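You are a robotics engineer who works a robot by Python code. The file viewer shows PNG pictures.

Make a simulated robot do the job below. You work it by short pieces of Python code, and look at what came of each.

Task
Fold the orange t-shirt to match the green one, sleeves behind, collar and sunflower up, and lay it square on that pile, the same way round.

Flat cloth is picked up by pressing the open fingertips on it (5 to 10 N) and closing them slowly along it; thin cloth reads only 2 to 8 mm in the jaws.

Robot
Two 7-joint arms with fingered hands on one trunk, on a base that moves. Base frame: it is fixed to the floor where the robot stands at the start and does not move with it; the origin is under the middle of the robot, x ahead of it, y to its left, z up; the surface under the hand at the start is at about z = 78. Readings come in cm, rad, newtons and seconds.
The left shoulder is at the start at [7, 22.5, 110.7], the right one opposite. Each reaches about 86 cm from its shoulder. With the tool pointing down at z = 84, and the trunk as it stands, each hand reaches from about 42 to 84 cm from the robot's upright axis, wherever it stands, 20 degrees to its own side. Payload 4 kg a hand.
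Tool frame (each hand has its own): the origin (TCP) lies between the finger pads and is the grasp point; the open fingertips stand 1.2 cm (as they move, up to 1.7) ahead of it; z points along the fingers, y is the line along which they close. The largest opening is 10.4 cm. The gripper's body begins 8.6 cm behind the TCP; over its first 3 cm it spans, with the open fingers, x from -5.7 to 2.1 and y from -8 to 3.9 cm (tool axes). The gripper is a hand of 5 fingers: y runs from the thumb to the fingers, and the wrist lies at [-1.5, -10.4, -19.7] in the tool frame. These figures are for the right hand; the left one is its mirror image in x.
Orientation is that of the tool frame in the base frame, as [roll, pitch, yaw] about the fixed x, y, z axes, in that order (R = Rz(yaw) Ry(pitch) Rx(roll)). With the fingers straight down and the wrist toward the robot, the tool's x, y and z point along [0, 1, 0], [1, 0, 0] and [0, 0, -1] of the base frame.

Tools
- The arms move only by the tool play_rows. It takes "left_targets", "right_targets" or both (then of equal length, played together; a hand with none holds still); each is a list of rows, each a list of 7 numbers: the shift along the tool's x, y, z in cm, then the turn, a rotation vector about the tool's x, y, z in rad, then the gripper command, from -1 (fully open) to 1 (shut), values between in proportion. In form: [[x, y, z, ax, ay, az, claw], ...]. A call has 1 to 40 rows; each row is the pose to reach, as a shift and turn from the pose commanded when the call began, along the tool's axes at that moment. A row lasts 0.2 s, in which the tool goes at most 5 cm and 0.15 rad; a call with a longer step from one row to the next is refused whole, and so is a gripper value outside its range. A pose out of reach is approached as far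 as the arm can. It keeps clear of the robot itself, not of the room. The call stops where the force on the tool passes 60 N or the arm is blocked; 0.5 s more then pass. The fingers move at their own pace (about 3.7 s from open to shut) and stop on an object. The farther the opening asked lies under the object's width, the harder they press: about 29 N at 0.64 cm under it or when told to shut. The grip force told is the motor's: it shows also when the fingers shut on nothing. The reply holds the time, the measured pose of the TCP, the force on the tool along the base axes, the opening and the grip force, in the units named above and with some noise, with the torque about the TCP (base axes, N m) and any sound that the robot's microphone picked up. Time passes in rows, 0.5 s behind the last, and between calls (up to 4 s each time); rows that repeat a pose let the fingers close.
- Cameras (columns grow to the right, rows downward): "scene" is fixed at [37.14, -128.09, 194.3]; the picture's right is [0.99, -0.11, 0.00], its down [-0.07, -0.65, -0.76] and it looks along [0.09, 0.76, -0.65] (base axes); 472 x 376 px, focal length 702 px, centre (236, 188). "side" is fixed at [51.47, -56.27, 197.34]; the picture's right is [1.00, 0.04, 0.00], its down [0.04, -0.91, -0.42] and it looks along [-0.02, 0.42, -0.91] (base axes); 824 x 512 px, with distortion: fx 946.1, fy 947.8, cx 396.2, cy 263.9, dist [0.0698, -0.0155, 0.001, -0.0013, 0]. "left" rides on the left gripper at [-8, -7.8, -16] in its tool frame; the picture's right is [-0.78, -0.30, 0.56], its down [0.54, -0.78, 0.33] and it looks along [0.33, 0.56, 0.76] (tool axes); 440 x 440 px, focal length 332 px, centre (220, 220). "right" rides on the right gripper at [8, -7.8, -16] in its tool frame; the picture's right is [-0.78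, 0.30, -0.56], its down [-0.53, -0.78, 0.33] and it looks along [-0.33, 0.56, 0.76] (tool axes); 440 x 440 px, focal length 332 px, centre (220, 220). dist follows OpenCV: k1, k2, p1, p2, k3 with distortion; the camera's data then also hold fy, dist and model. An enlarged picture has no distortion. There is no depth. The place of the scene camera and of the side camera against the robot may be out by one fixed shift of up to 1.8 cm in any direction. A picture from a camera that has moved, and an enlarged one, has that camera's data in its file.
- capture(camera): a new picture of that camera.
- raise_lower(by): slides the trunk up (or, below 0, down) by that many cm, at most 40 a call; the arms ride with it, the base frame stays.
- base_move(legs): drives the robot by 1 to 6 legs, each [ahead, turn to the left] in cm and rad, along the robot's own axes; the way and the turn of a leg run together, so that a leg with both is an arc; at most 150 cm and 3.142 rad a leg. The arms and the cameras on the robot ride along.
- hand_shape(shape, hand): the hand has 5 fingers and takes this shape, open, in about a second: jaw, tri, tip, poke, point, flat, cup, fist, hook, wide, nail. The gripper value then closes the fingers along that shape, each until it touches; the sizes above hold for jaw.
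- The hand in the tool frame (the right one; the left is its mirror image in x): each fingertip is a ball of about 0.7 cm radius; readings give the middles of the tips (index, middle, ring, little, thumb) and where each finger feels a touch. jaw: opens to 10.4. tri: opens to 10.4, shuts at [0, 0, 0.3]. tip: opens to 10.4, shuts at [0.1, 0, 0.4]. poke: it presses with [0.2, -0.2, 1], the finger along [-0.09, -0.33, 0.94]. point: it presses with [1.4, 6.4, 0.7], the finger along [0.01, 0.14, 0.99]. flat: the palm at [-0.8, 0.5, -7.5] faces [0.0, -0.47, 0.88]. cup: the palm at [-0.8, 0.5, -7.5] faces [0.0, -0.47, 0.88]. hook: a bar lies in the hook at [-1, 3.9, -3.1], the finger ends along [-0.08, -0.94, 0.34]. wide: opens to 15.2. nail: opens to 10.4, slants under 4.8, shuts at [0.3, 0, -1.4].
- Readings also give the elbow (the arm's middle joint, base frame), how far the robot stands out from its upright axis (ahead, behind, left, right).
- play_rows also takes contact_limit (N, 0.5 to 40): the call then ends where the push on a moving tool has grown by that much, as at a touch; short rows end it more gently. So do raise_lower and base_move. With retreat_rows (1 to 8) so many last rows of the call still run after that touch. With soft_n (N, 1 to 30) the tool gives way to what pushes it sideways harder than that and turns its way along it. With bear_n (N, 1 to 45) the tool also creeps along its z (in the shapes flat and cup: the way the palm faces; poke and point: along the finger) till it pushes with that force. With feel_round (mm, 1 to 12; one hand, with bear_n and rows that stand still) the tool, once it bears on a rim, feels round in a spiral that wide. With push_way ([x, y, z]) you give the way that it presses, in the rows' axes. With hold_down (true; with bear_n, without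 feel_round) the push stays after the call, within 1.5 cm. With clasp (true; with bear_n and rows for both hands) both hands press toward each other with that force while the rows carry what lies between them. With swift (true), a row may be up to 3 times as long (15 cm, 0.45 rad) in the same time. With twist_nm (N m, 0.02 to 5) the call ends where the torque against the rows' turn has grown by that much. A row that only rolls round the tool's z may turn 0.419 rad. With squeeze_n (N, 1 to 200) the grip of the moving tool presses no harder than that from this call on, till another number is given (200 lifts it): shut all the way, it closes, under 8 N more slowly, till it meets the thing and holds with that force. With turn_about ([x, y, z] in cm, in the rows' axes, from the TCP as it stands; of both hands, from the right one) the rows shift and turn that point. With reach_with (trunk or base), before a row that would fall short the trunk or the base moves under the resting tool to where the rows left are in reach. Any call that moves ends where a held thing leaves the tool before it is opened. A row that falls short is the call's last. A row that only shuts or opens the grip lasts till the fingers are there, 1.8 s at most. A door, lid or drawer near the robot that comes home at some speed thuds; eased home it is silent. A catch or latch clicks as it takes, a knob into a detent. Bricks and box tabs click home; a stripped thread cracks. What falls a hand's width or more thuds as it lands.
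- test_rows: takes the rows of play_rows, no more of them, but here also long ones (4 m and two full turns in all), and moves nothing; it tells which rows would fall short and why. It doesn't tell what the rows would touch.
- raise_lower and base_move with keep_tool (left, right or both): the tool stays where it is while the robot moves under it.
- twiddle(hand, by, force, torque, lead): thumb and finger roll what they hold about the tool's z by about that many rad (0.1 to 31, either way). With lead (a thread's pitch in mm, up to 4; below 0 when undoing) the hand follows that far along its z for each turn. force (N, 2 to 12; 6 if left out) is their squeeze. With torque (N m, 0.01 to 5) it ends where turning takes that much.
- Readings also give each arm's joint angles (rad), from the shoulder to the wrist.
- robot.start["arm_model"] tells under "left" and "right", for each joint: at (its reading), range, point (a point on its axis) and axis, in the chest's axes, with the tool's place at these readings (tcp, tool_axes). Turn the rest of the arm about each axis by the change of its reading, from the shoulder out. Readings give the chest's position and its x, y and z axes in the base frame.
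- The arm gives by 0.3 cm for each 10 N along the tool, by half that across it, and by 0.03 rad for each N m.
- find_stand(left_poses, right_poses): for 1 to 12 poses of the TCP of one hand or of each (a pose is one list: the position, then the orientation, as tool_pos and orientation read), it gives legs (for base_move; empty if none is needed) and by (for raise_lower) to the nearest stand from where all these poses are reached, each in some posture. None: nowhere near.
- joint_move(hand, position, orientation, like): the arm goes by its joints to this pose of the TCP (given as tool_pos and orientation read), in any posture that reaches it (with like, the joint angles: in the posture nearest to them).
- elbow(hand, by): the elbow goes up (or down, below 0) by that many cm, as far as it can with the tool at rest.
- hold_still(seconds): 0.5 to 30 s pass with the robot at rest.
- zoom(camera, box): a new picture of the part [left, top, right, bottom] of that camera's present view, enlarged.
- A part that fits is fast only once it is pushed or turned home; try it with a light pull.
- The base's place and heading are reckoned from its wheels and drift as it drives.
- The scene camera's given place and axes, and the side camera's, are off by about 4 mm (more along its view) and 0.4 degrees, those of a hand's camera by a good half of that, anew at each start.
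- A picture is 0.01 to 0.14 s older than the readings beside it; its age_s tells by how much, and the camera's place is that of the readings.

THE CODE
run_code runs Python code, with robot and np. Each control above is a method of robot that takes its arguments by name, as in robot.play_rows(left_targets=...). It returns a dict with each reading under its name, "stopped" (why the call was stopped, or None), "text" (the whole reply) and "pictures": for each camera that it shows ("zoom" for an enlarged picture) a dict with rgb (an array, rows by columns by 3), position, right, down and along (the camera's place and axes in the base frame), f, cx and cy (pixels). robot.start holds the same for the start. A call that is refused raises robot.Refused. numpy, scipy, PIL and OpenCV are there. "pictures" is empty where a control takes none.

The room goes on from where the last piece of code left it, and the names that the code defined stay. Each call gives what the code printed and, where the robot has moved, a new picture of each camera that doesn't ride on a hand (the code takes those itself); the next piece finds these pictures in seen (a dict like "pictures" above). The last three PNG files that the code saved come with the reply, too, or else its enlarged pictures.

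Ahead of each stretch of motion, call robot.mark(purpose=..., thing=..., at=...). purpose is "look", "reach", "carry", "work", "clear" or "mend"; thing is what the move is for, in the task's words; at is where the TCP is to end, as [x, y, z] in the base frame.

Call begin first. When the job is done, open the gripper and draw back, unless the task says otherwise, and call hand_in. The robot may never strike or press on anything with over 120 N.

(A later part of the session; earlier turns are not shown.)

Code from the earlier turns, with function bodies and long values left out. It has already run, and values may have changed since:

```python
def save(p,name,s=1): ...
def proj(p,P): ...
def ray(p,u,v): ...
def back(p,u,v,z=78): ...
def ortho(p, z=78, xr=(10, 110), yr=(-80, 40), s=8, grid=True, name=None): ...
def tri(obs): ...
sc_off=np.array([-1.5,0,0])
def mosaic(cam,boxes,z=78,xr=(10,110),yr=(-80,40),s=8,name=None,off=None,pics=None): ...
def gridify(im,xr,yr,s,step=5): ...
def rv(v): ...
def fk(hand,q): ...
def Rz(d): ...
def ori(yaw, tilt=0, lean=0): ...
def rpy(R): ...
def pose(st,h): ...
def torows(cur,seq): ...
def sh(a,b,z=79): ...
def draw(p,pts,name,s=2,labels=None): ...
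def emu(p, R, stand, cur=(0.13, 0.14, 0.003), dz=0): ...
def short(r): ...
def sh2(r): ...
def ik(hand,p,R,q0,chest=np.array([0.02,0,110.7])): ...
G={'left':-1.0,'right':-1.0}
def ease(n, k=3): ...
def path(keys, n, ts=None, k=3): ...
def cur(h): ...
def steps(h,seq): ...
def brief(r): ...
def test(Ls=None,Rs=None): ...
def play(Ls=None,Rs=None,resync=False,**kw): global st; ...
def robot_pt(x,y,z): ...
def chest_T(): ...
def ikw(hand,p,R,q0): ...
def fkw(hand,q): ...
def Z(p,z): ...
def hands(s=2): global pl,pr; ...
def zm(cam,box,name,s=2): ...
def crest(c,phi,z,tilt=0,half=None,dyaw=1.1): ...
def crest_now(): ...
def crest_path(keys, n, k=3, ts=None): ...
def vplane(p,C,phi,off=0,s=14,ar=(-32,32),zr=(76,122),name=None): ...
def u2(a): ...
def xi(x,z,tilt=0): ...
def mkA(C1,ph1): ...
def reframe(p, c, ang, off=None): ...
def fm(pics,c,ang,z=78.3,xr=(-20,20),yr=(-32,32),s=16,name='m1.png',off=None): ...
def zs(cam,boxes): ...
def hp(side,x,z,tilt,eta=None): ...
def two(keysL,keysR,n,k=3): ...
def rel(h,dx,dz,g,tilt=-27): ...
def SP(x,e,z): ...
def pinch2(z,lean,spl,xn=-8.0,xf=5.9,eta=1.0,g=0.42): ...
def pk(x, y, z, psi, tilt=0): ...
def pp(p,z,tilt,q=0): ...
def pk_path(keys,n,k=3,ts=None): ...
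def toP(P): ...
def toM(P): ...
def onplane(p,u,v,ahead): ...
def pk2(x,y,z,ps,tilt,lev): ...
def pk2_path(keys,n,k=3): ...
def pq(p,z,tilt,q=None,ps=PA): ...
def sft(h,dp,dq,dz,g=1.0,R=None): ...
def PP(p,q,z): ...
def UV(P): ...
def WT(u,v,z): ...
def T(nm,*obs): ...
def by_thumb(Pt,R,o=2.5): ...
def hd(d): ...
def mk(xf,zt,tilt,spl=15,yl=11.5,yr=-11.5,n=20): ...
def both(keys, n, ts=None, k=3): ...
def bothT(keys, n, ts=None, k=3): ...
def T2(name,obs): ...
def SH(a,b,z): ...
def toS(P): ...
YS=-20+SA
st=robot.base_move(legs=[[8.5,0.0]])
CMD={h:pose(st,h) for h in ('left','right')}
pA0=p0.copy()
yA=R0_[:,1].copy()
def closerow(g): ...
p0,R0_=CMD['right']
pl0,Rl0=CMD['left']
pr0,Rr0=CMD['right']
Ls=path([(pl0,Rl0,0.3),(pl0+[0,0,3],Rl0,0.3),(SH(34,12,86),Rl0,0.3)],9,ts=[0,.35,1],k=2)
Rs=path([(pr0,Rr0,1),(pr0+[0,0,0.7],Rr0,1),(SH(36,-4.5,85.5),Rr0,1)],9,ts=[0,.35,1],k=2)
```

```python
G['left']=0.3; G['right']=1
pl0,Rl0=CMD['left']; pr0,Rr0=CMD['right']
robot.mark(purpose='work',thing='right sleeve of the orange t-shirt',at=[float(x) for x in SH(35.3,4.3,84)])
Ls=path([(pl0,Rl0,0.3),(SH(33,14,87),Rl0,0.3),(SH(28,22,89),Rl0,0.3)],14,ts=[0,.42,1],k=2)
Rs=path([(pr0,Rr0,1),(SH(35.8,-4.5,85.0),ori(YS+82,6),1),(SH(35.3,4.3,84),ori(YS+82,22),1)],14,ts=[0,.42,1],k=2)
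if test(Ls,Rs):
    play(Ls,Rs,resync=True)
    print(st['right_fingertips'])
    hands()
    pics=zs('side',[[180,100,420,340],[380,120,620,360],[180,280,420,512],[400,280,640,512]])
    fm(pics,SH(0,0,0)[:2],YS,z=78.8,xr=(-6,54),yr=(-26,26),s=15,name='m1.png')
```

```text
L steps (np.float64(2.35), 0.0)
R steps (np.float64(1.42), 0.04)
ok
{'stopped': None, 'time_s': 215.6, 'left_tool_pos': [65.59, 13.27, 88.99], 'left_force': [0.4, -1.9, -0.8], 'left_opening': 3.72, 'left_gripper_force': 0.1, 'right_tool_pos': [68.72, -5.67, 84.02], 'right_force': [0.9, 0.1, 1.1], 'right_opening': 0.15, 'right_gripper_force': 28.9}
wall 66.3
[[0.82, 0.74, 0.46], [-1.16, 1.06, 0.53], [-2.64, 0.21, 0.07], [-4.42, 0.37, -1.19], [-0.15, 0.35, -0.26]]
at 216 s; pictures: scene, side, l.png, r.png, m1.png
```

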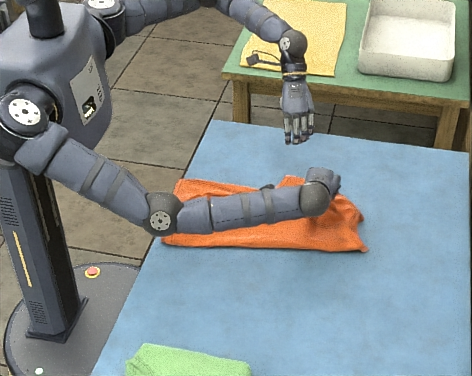

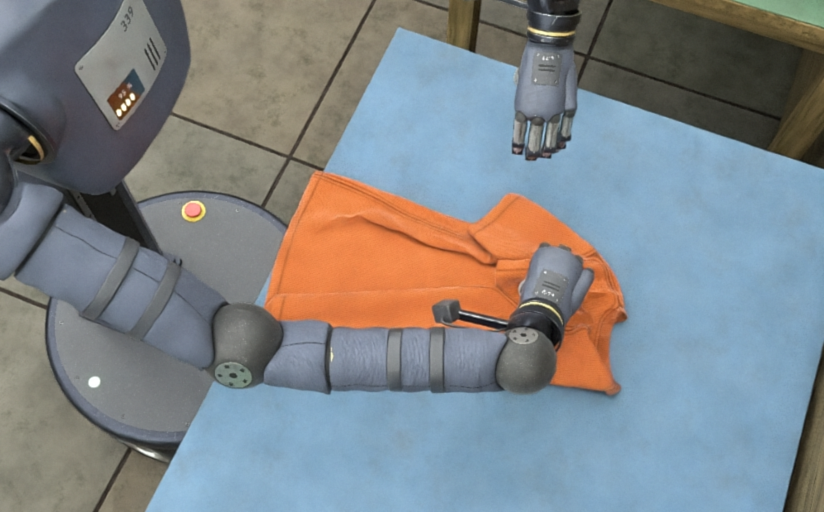

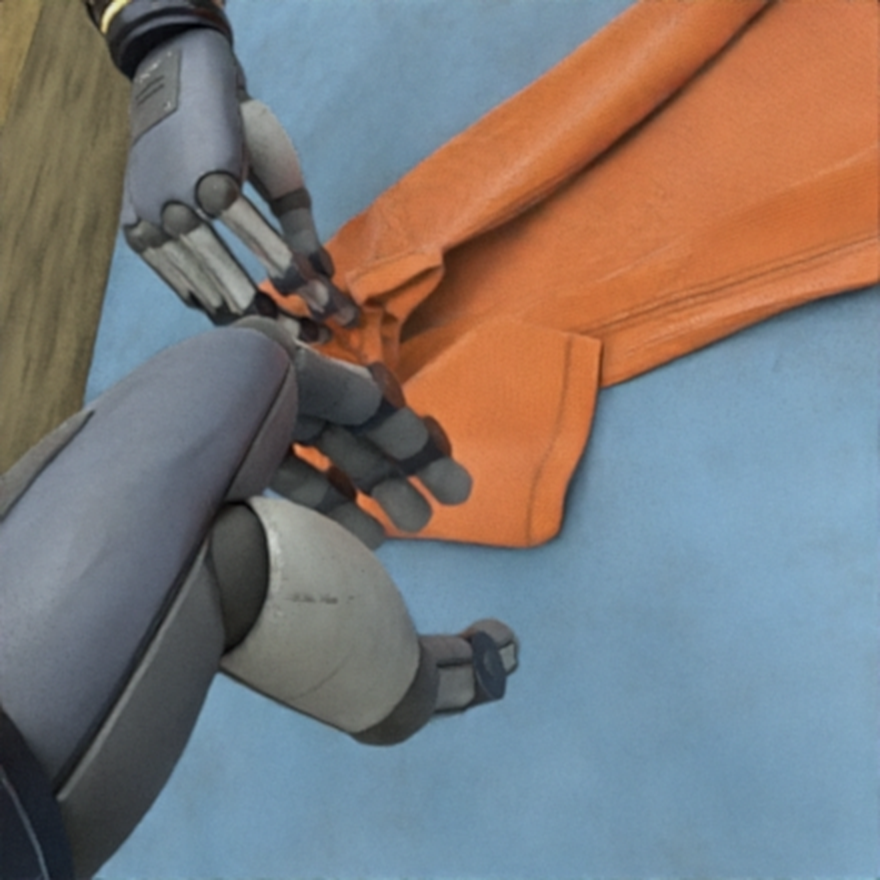

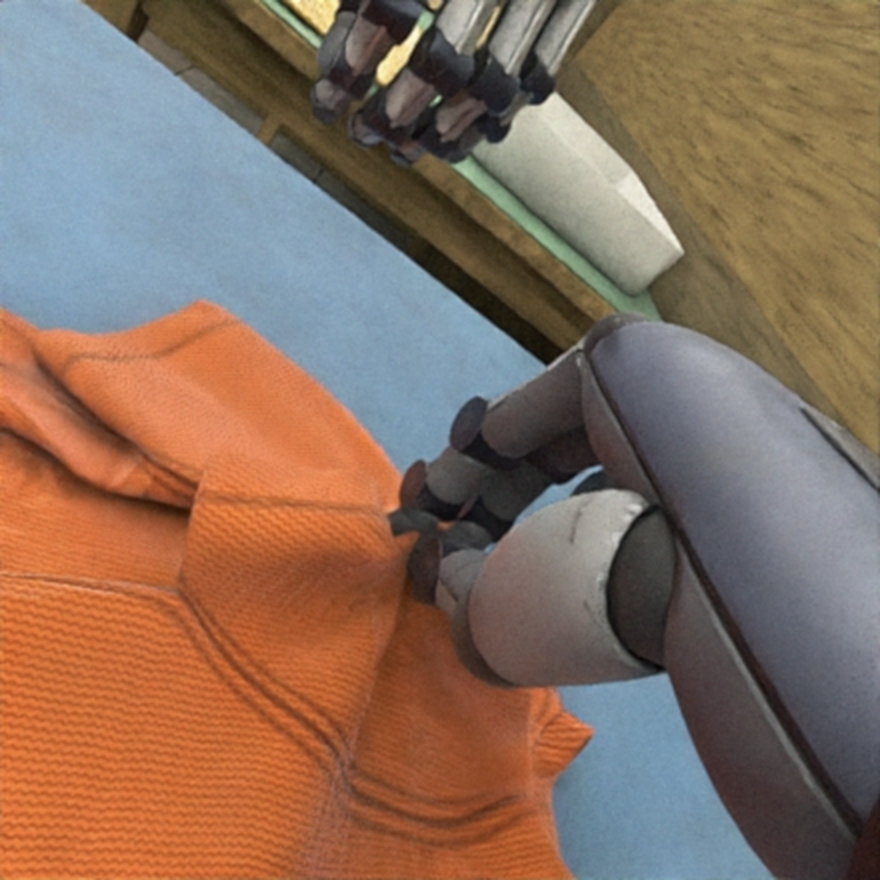

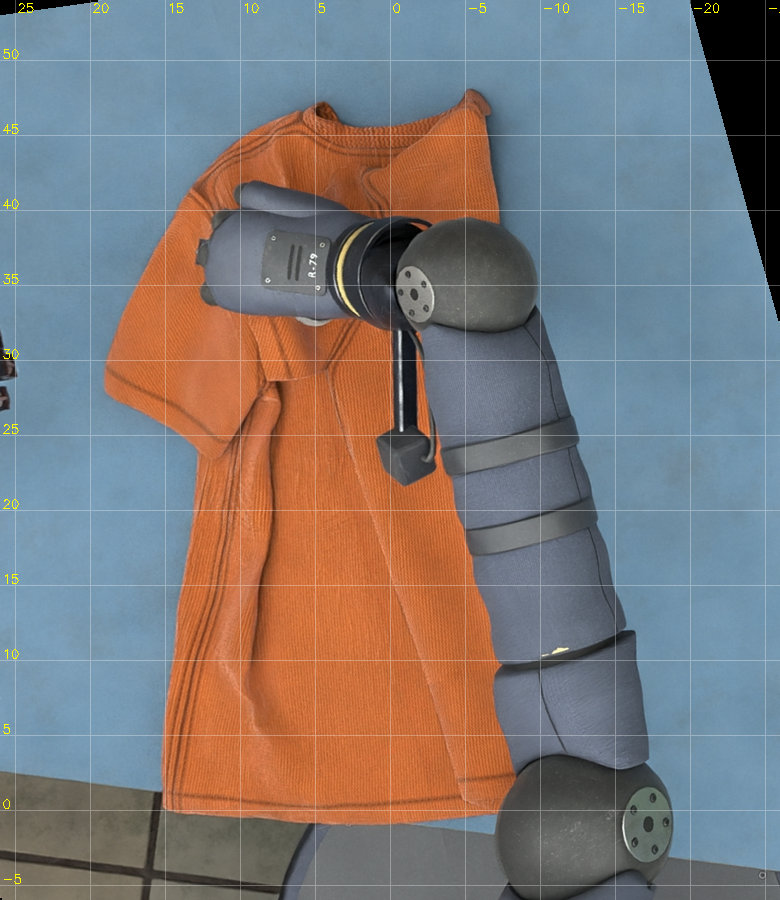

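```python
pc=zs('scene',[[140,150,270,280],[250,150,380,280]])
fm(pc,SH(0,0,0)[:2],YS,z=78.6,xr=(-6,54),yr=(-26,26),s=15,name='m1.png',off=sc_off)
zl=zm('left',[130,80,280,230],'l.png',2)
```

```text
at 216 s; pictures: m1.png, l.png
```

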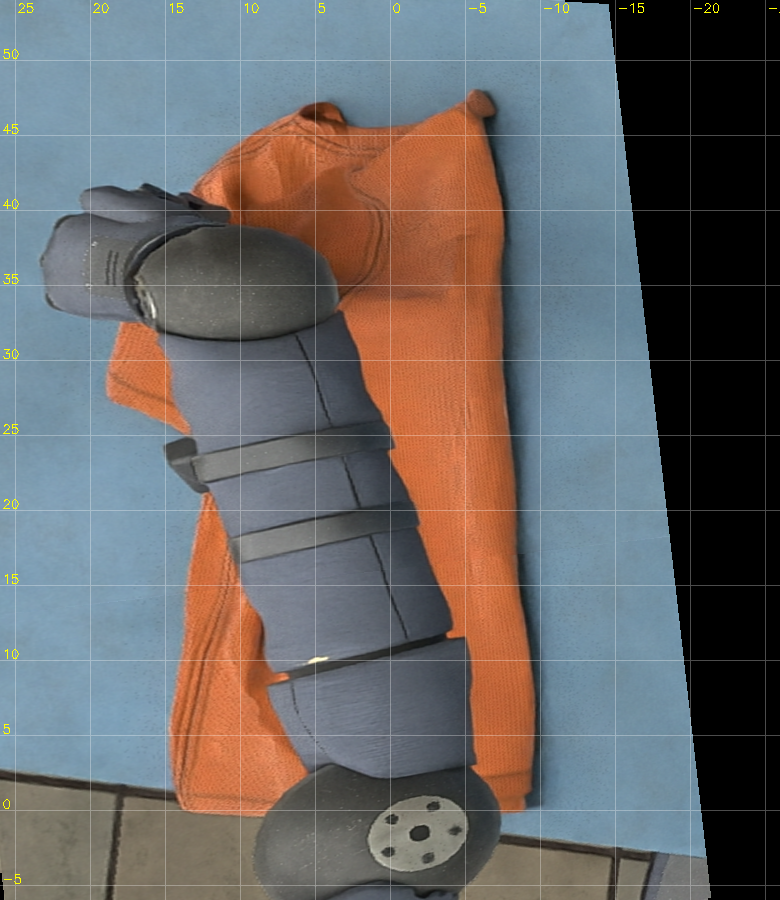

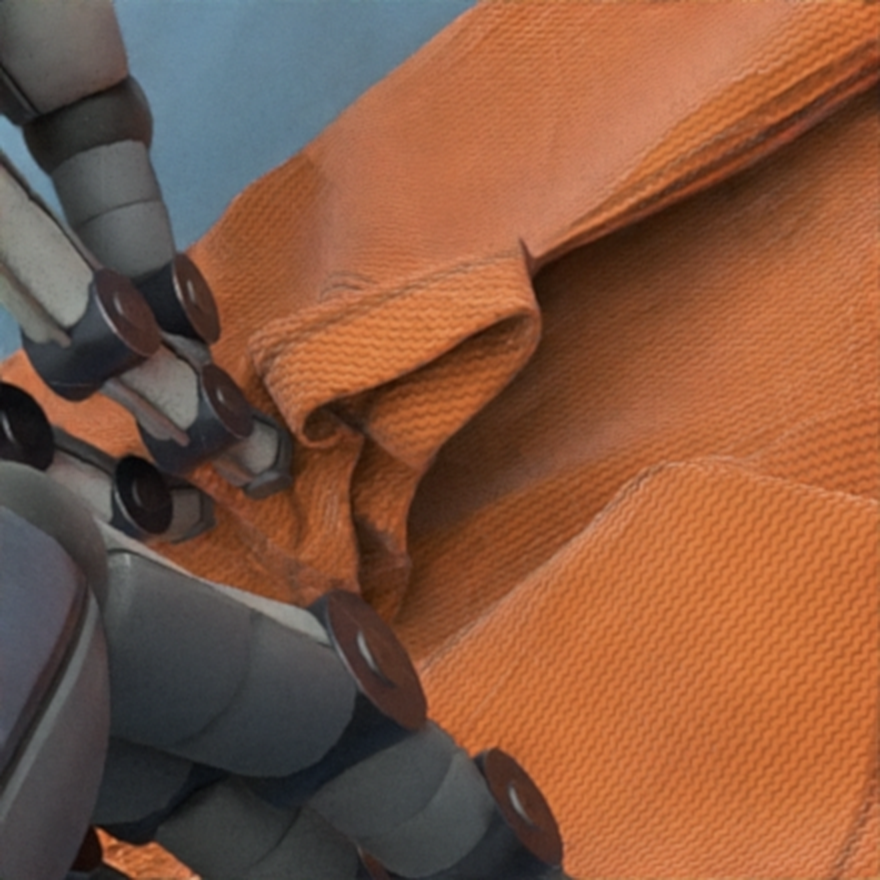

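```python
z1=zm('side',[240,240,380,340],'m1.png',1); z2=zm('scene',[140,205,220,265],'s.png',2); z3=zm('left',[290,0,440,150],'l.png',2)
```

```text
at 216 s; pictures: m1.png, s.png, l.png
```

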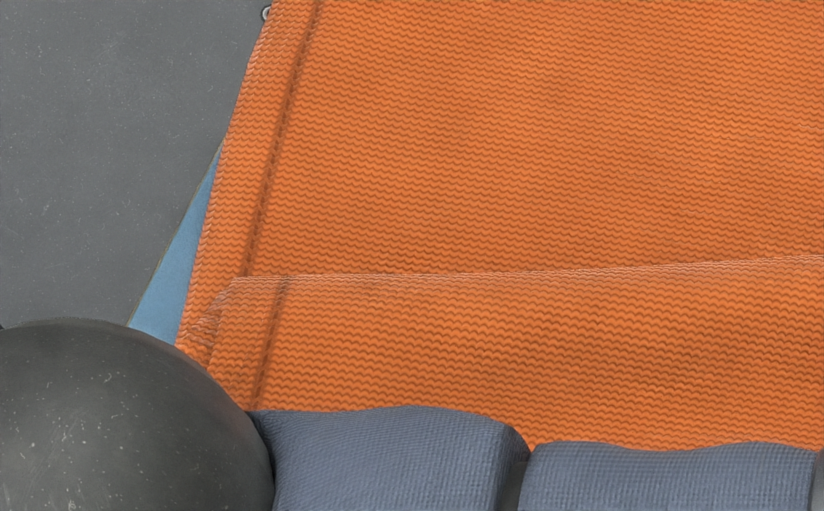

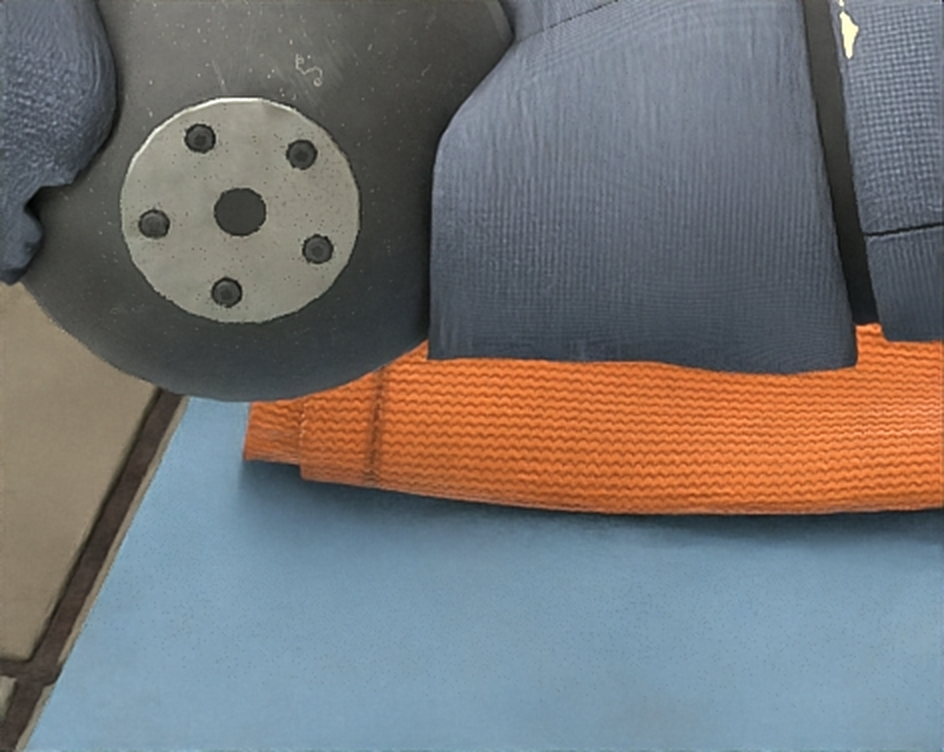

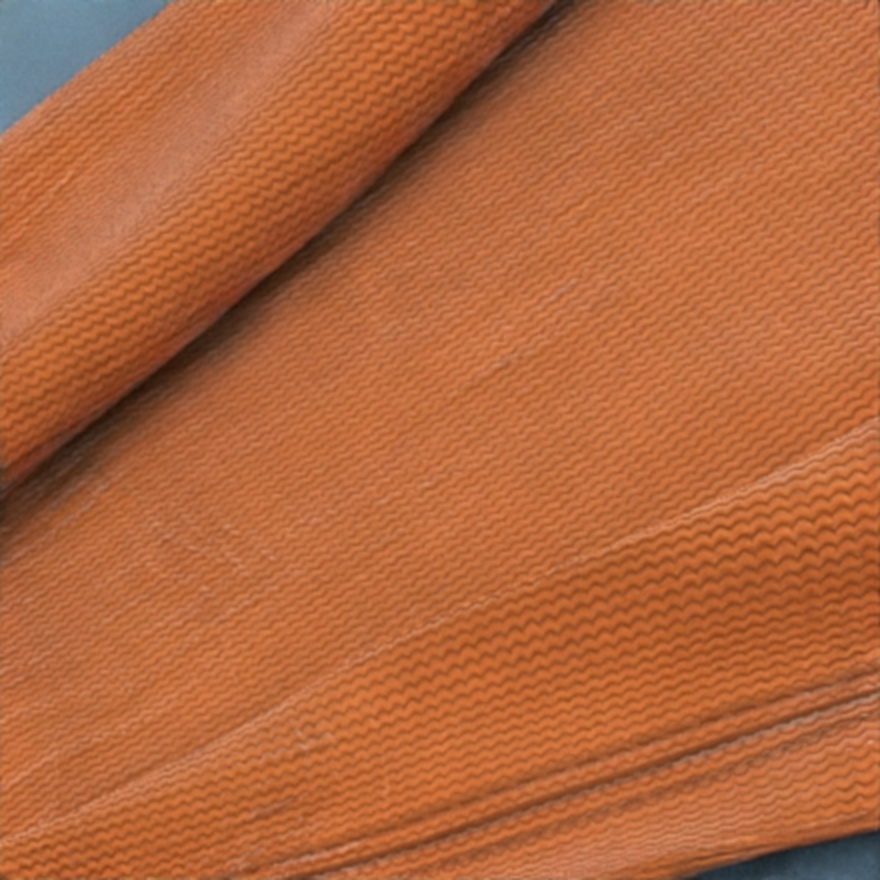

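```python
pr0,Rr0=CMD['right']
robot.mark(purpose='work',thing='right sleeve of the orange t-shirt',at=[float(x) for x in SH(36.3,0.4,81.6)])
Rs=path([(pr0,Rr0,1),(SH(36.2,0.2,84.0),ori(YS+82,26),1),(SH(36.3,0.4,81.6),ori(YS+82,26),1)],11,ts=[0,.6,1],k=2)
if test(None,Rs):
    play(None,Rs,resync=True)
    print(st['right_fingertips'])
    pc=zs('scene',[[140,170,270,300],[250,170,380,300]])
    fm(pc,SH(0,0,0)[:2],YS,z=78.6,xr=(-6,54),yr=(-26,26),s=15,name='m1.png',off=sc_off)
    hands()
```

```text
R steps (np.float64(1.09), 0.013)
ok
{'stopped': None, 'time_s': 218.4, 'left_tool_pos': [65.59, 13.24, 88.98], 'left_force': [0.4, -1.8, -0.6], 'left_opening': 3.72, 'left_gripper_force': 0.0, 'right_tool_pos': [68.8, -9.69, 81.54], 'right_force': [0.4, -0.1, 2.4], 'right_opening': 0.15, 'right_gripper_force': 29.0}
wall 43.6
[[0.82, 0.74, 0.46], [-1.16, 1.06, 0.53], [-2.64, 0.21, 0.07], [-4.42, 0.37, -1.19], [-0.15, 0.35, -0.26]]
at 219 s; pictures: scene, side, m1.png, l.png, r.png
```

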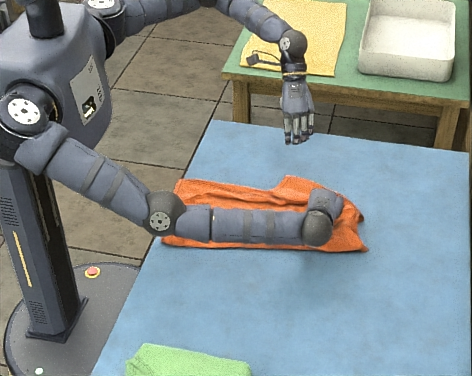

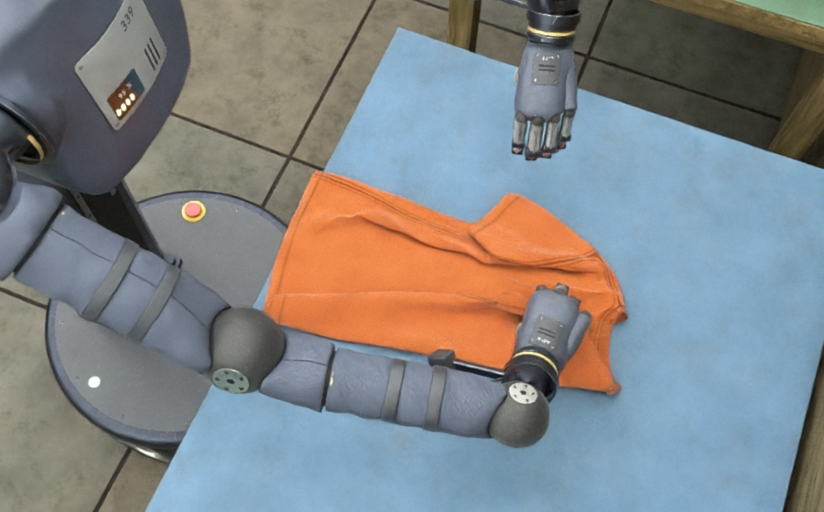

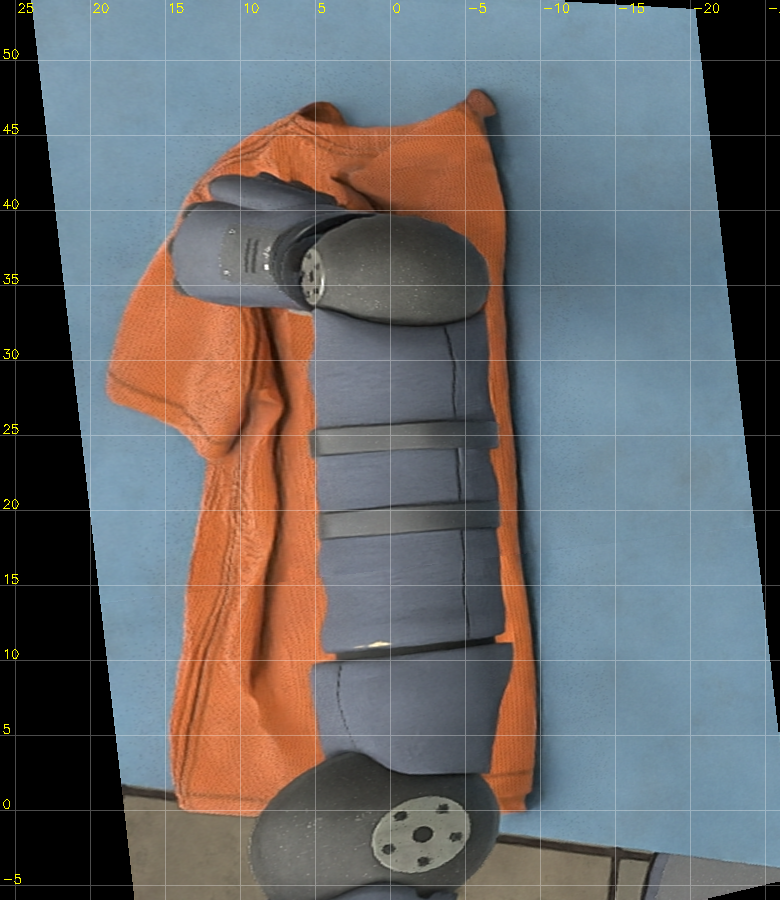

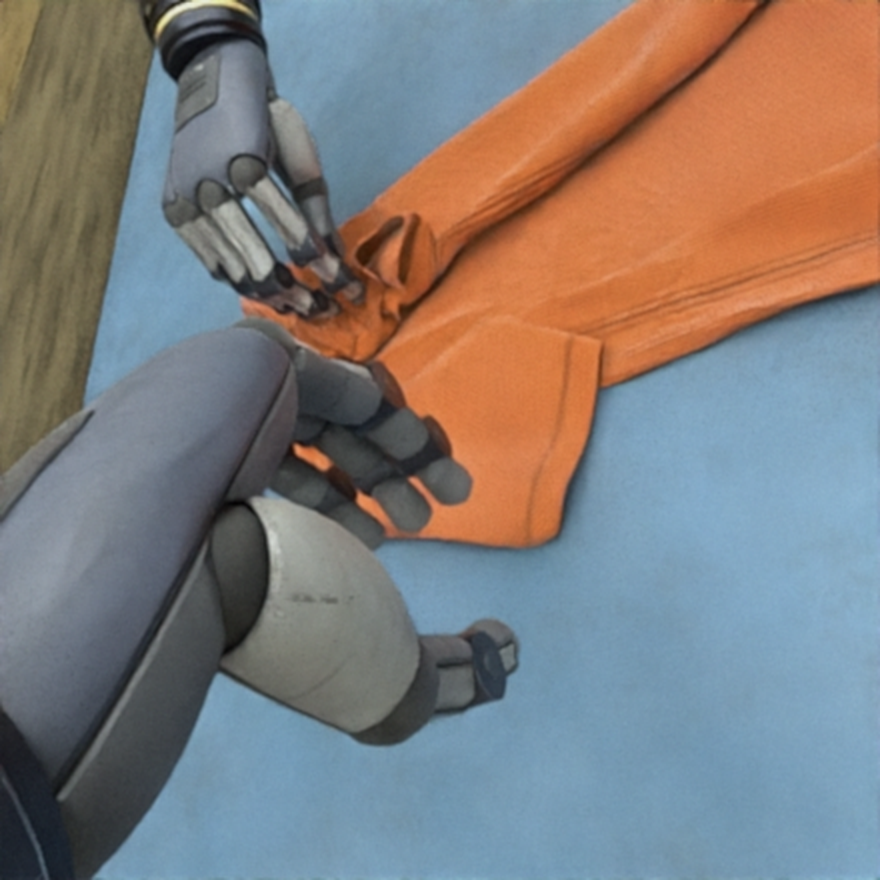

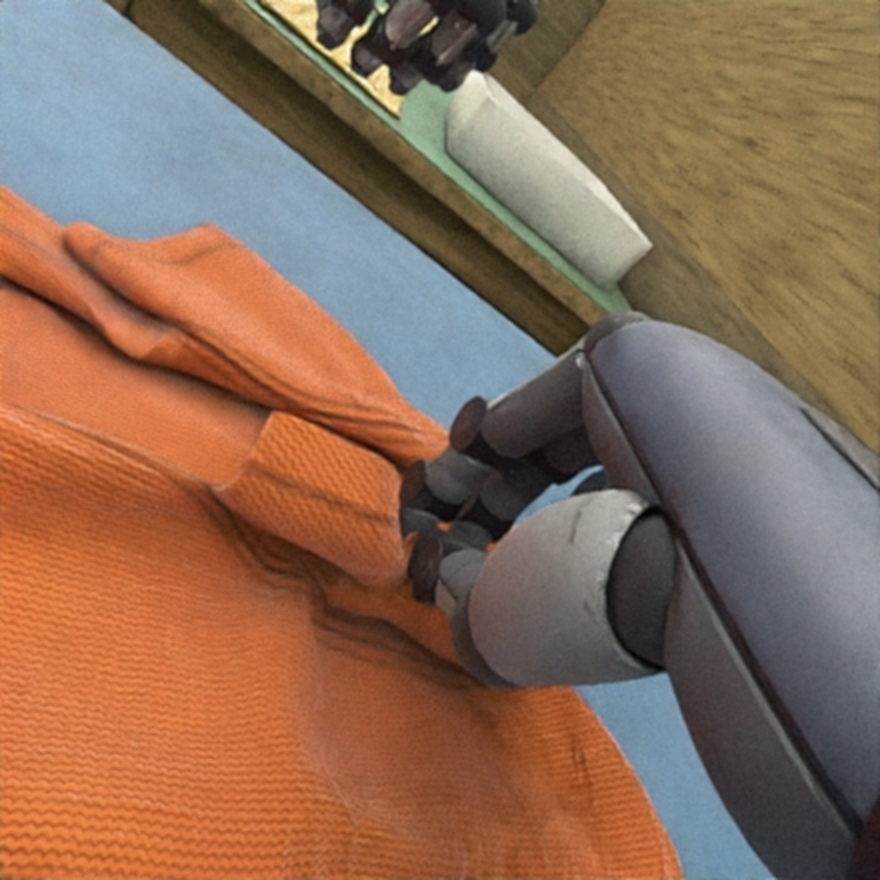

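```python
pr0,Rr0=CMD['right']
robot.mark(purpose='mend',thing='right side of the orange t-shirt',at=[float(x) for x in SH(36.8,-16.5,86.5)])
Rs=path([(pr0,Rr0,1),(SH(36.3,-1,88.0),ori(YS+82,15),1),(SH(36.5,-7.5,91.3),ori(YS+80,5),1),(SH(36.8,-16.5,86.5),ori(YS+78,0),1)],16,k=2)
if test(None,Rs):
    play(None,Rs,resync=True)
    print(st['right_fingertips'],toS(st['right_elbow']),st['right_elbow'])
    pics=zs('side',[[180,100,420,340],[380,120,620,360],[180,280,420,512],[400,280,640,512]])
    fm(pics,SH(0,0,0)[:2],YS,z=78.8,xr=(-6,54),yr=(-26,26),s=15,name='m1.png')
    hands()
```

```text
R steps (np.float64(2.28), 0.043)
ok
{'stopped': None, 'time_s': 222.2, 'left_tool_pos': [65.58, 13.23, 88.98], 'left_force': [0.5, -1.7, -1.9], 'left_opening': 3.72, 'left_gripper_force': 0.1, 'right_tool_pos': [65.41, -26.37, 86.5], 'right_force': [-0.7, 1.1, 1.3], 'right_opening': 0.15, 'right_gripper_force': 28.5}
wall 58.6
[[0.82, 0.74, 0.46], [-1.16, 1.06, 0.53], [-2.64, 0.21, 0.07], [-4.42, 0.37, -1.19], [-0.15, 0.47, -0.12]] [  5.1 -27.3] [32.2, -29.7, 103.0]
at 223 s; pictures: scene, side, m1.png, l.png, r.png
```

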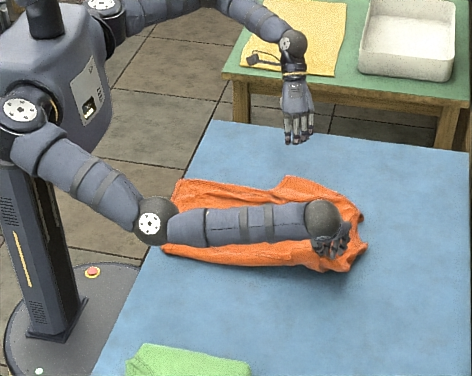

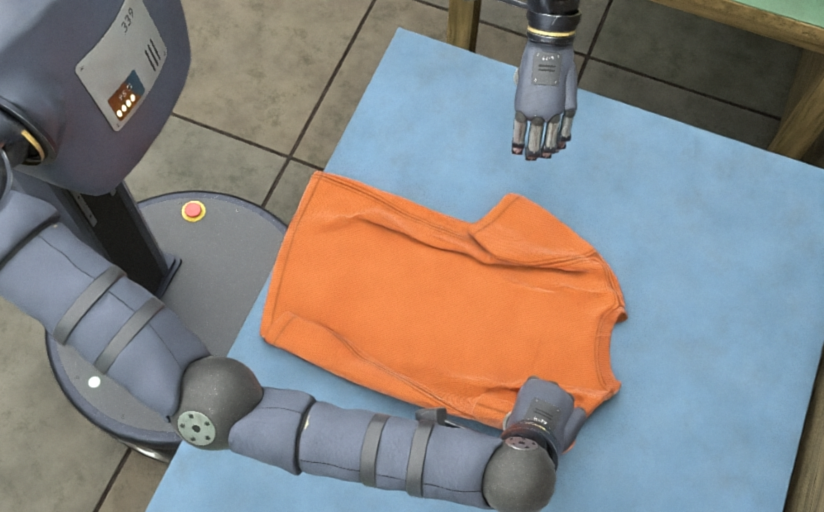

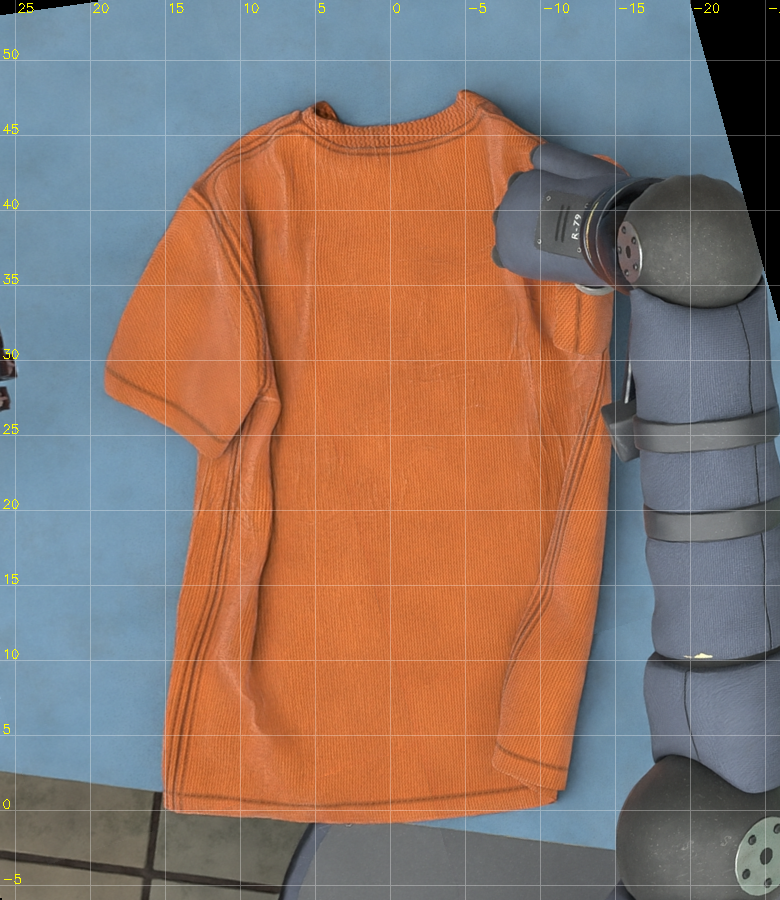

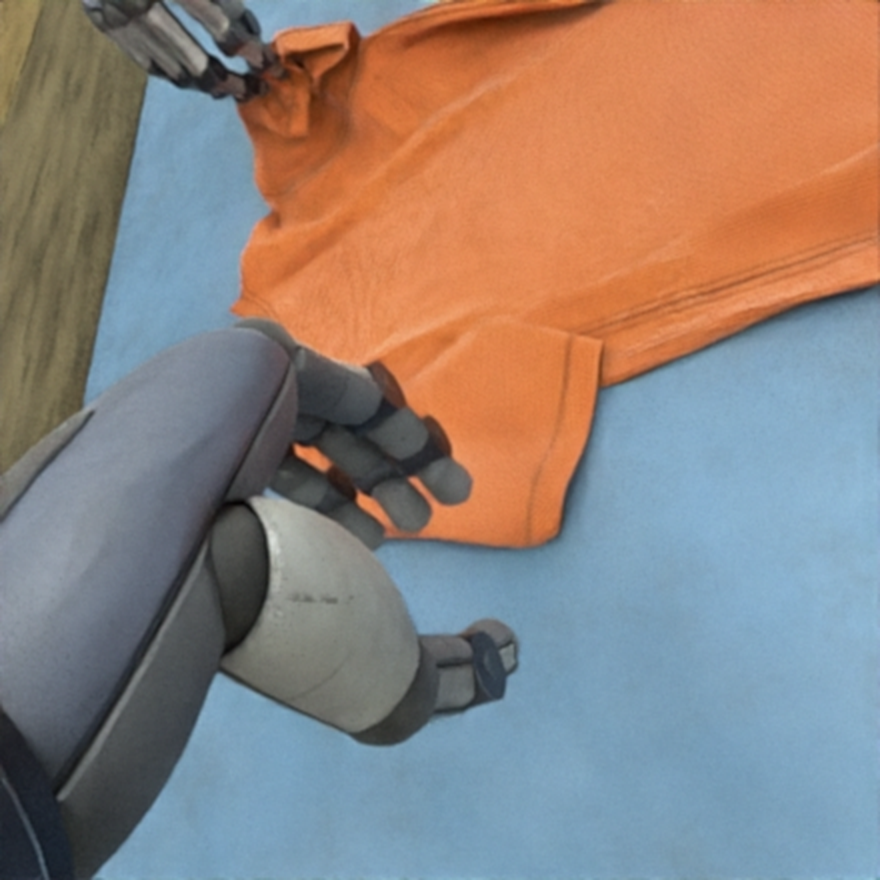

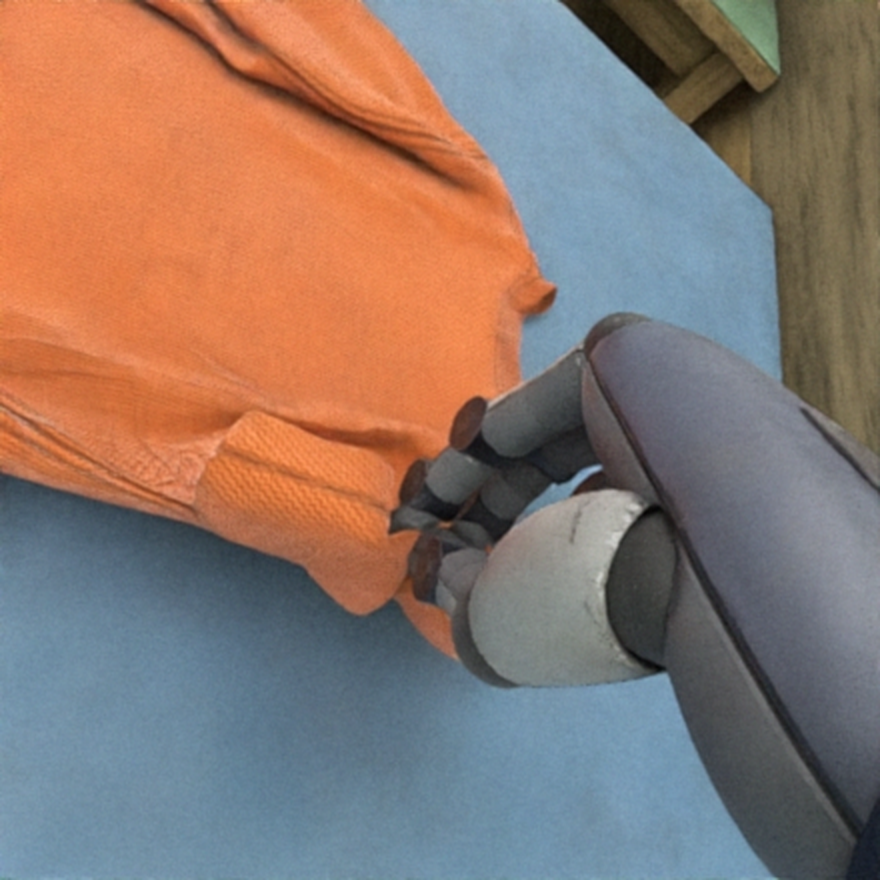

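```python
pr0,Rr0=CMD['right']
robot.mark(purpose='work',thing='right sleeve of the orange t-shirt',at=[float(x) for x in SH(36.3,-1.6,84)])
Rs=path([(pr0,Rr0,1),(SH(36.6,-11,88.6),ori(YS+80,4),1),(SH(36.4,-5.5,87.3),ori(YS+82,14),1),(SH(36.3,-1.6,84),ori(YS+82,22),1)],12,k=2)
def look(name='m1.png',z=78.8,xr=(-6,54),yr=(-26,26)):
    global pics
    pics=zs('side',[[180,100,420,340],[380,120,620,360],[180,280,420,512],[400,280,640,512]])
    fm(pics,SH(0,0,0)[:2],YS,z=z,xr=xr,yr=yr,s=15,name=name)
def lookc(name='m2.png',z=78.6,xr=(-6,54),yr=(-26,26)):
    global pc
    pc=zs('scene',[[140,160,270,290],[250,160,380,290]])
    fm(pc,SH(0,0,0)[:2],YS,z=z,xr=xr,yr=yr,s=15,name=name,off=sc_off)
if test(None,Rs):
    play(None,Rs,resync=True)
    print(st['right_fingertips'])
    look(); lookc(); pl=robot.capture(camera='left')['pictures']['left']; save(pl,'l.png',2)
```

```text
R steps (np.float64(2.0), 0.048)
ok
{'stopped': None, 'time_s': 225.8, 'left_tool_pos': [65.59, 13.24, 88.98], 'left_force': [0.4, -1.3, -2.1], 'left_opening': 3.72, 'left_gripper_force': 0.0, 'right_tool_pos': [68.45, -11.61, 83.91], 'right_force': [0.4, -1.0, 1.1], 'right_opening': 0.15, 'right_gripper_force': 29.1}
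wall 45.8
[[0.82, 0.74, 0.46], [-1.16, 1.06, 0.53], [-2.64, 0.21, 0.07], [-4.42, 0.37, -1.19], [-0.1, 0.37, -0.18]]
at 226 s; pictures: scene, side, m1.png, m2.png, l.png
```

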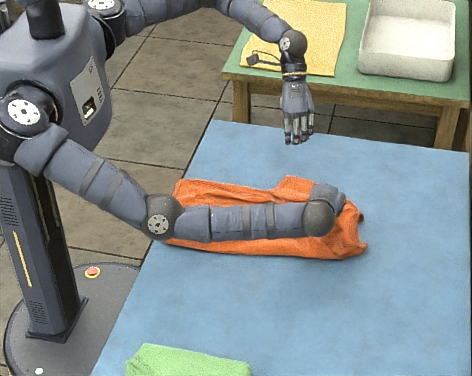

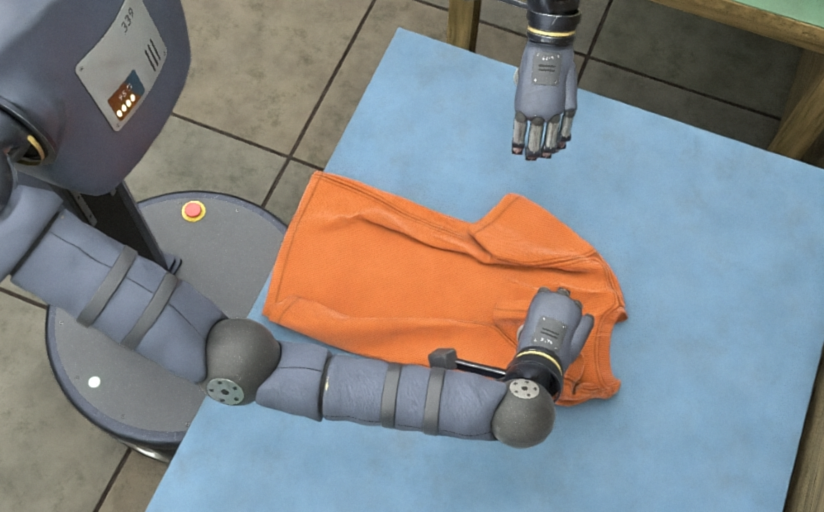

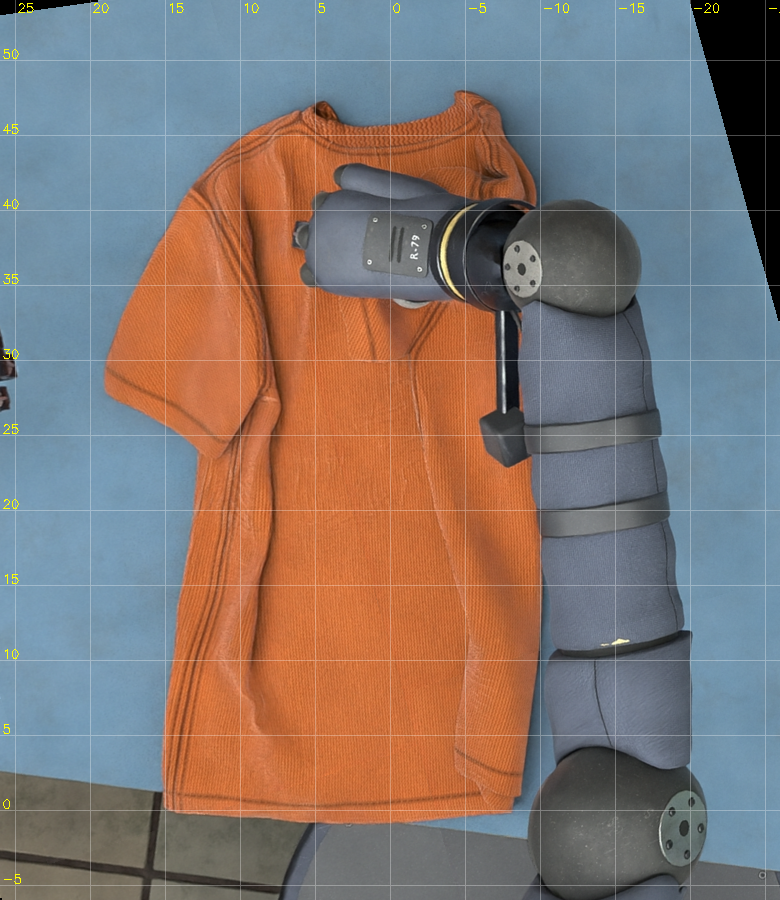

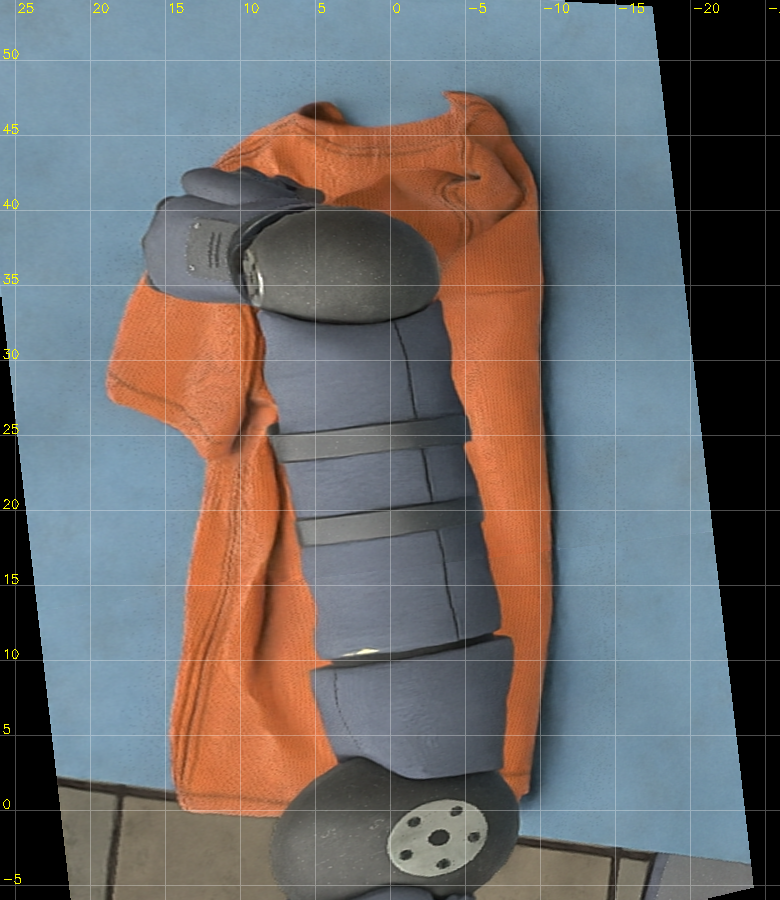

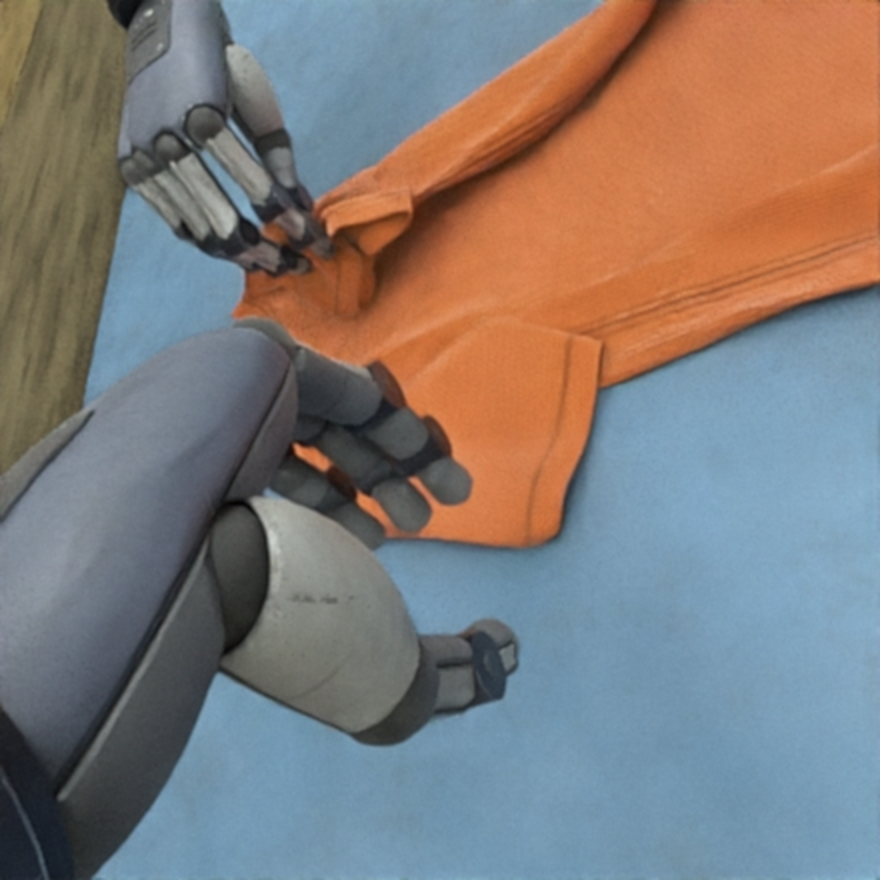

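```python
pr0,Rr0=CMD['right']
robot.mark(purpose='work',thing='right sleeve of the orange t-shirt',at=[float(x) for x in SH(36.3,-0.3,81.6)])
Rr1=ori(YS+82,12)
Rs=path([(pr0,Rr0,1),(SH(36.3,-0.5,81.8),Rr1,1),(SH(36.3,0.0,81.6),Rr1,0.7),(SH(36.3,1.2,81.7),Rr1,0.3),(SH(36,1.8,86),Rr1,0.3)],14,ts=[0,.28,.45,.72,1],k=1)
if test(None,Rs):
    play(None,Rs,resync=True)
    robot.mark(purpose='reach',thing='right hem corner of the orange t-shirt',at=[float(x) for x in SH(4,-14,92)])
    Rs=path([(*CMD['right'],0.3),(SH(22,-6,92),ori(YS+80,5),0.3),(SH(4,-14,92),ori(YS+75,5),0.3)],13,k=2)
    if test(None,Rs): play(None,Rs)
    look(); hands()
```

```text
R steps (np.float64(1.62), 0.046)
ok
{'stopped': None, 'time_s': 229.4, 'left_tool_pos': [65.59, 13.24, 88.97], 'left_force': [0.2, -1.2, -2.1], 'left_opening': 3.72, 'left_gripper_force': 0.1, 'right_tool_pos': [68.83, -8.3, 86.11], 'right_force': [0.5, -0.6, 1.3], 'right_opening': 3.57, 'right_gripper_force': 0.3}
wall 47.2
R steps (np.float64(3.54), 0.025)
ok
{'stopped': None, 'time_s': 232.4, 'left_tool_pos': [65.56, 13.24, 88.99], 'left_force': [0.2, -1.5, -1.9], 'left_opening': 3.72, 'left_gripper_force': 0.0, 'right_tool_pos': [34.03, -16.38, 92.08], 'right_force': [0.6, 0.2, 0.5], 'right_opening': 3.57, 'right_gripper_force': 0.1}
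wall 3.1
at 232 s; pictures: scene, side, m1.png, l.png, r.png
```

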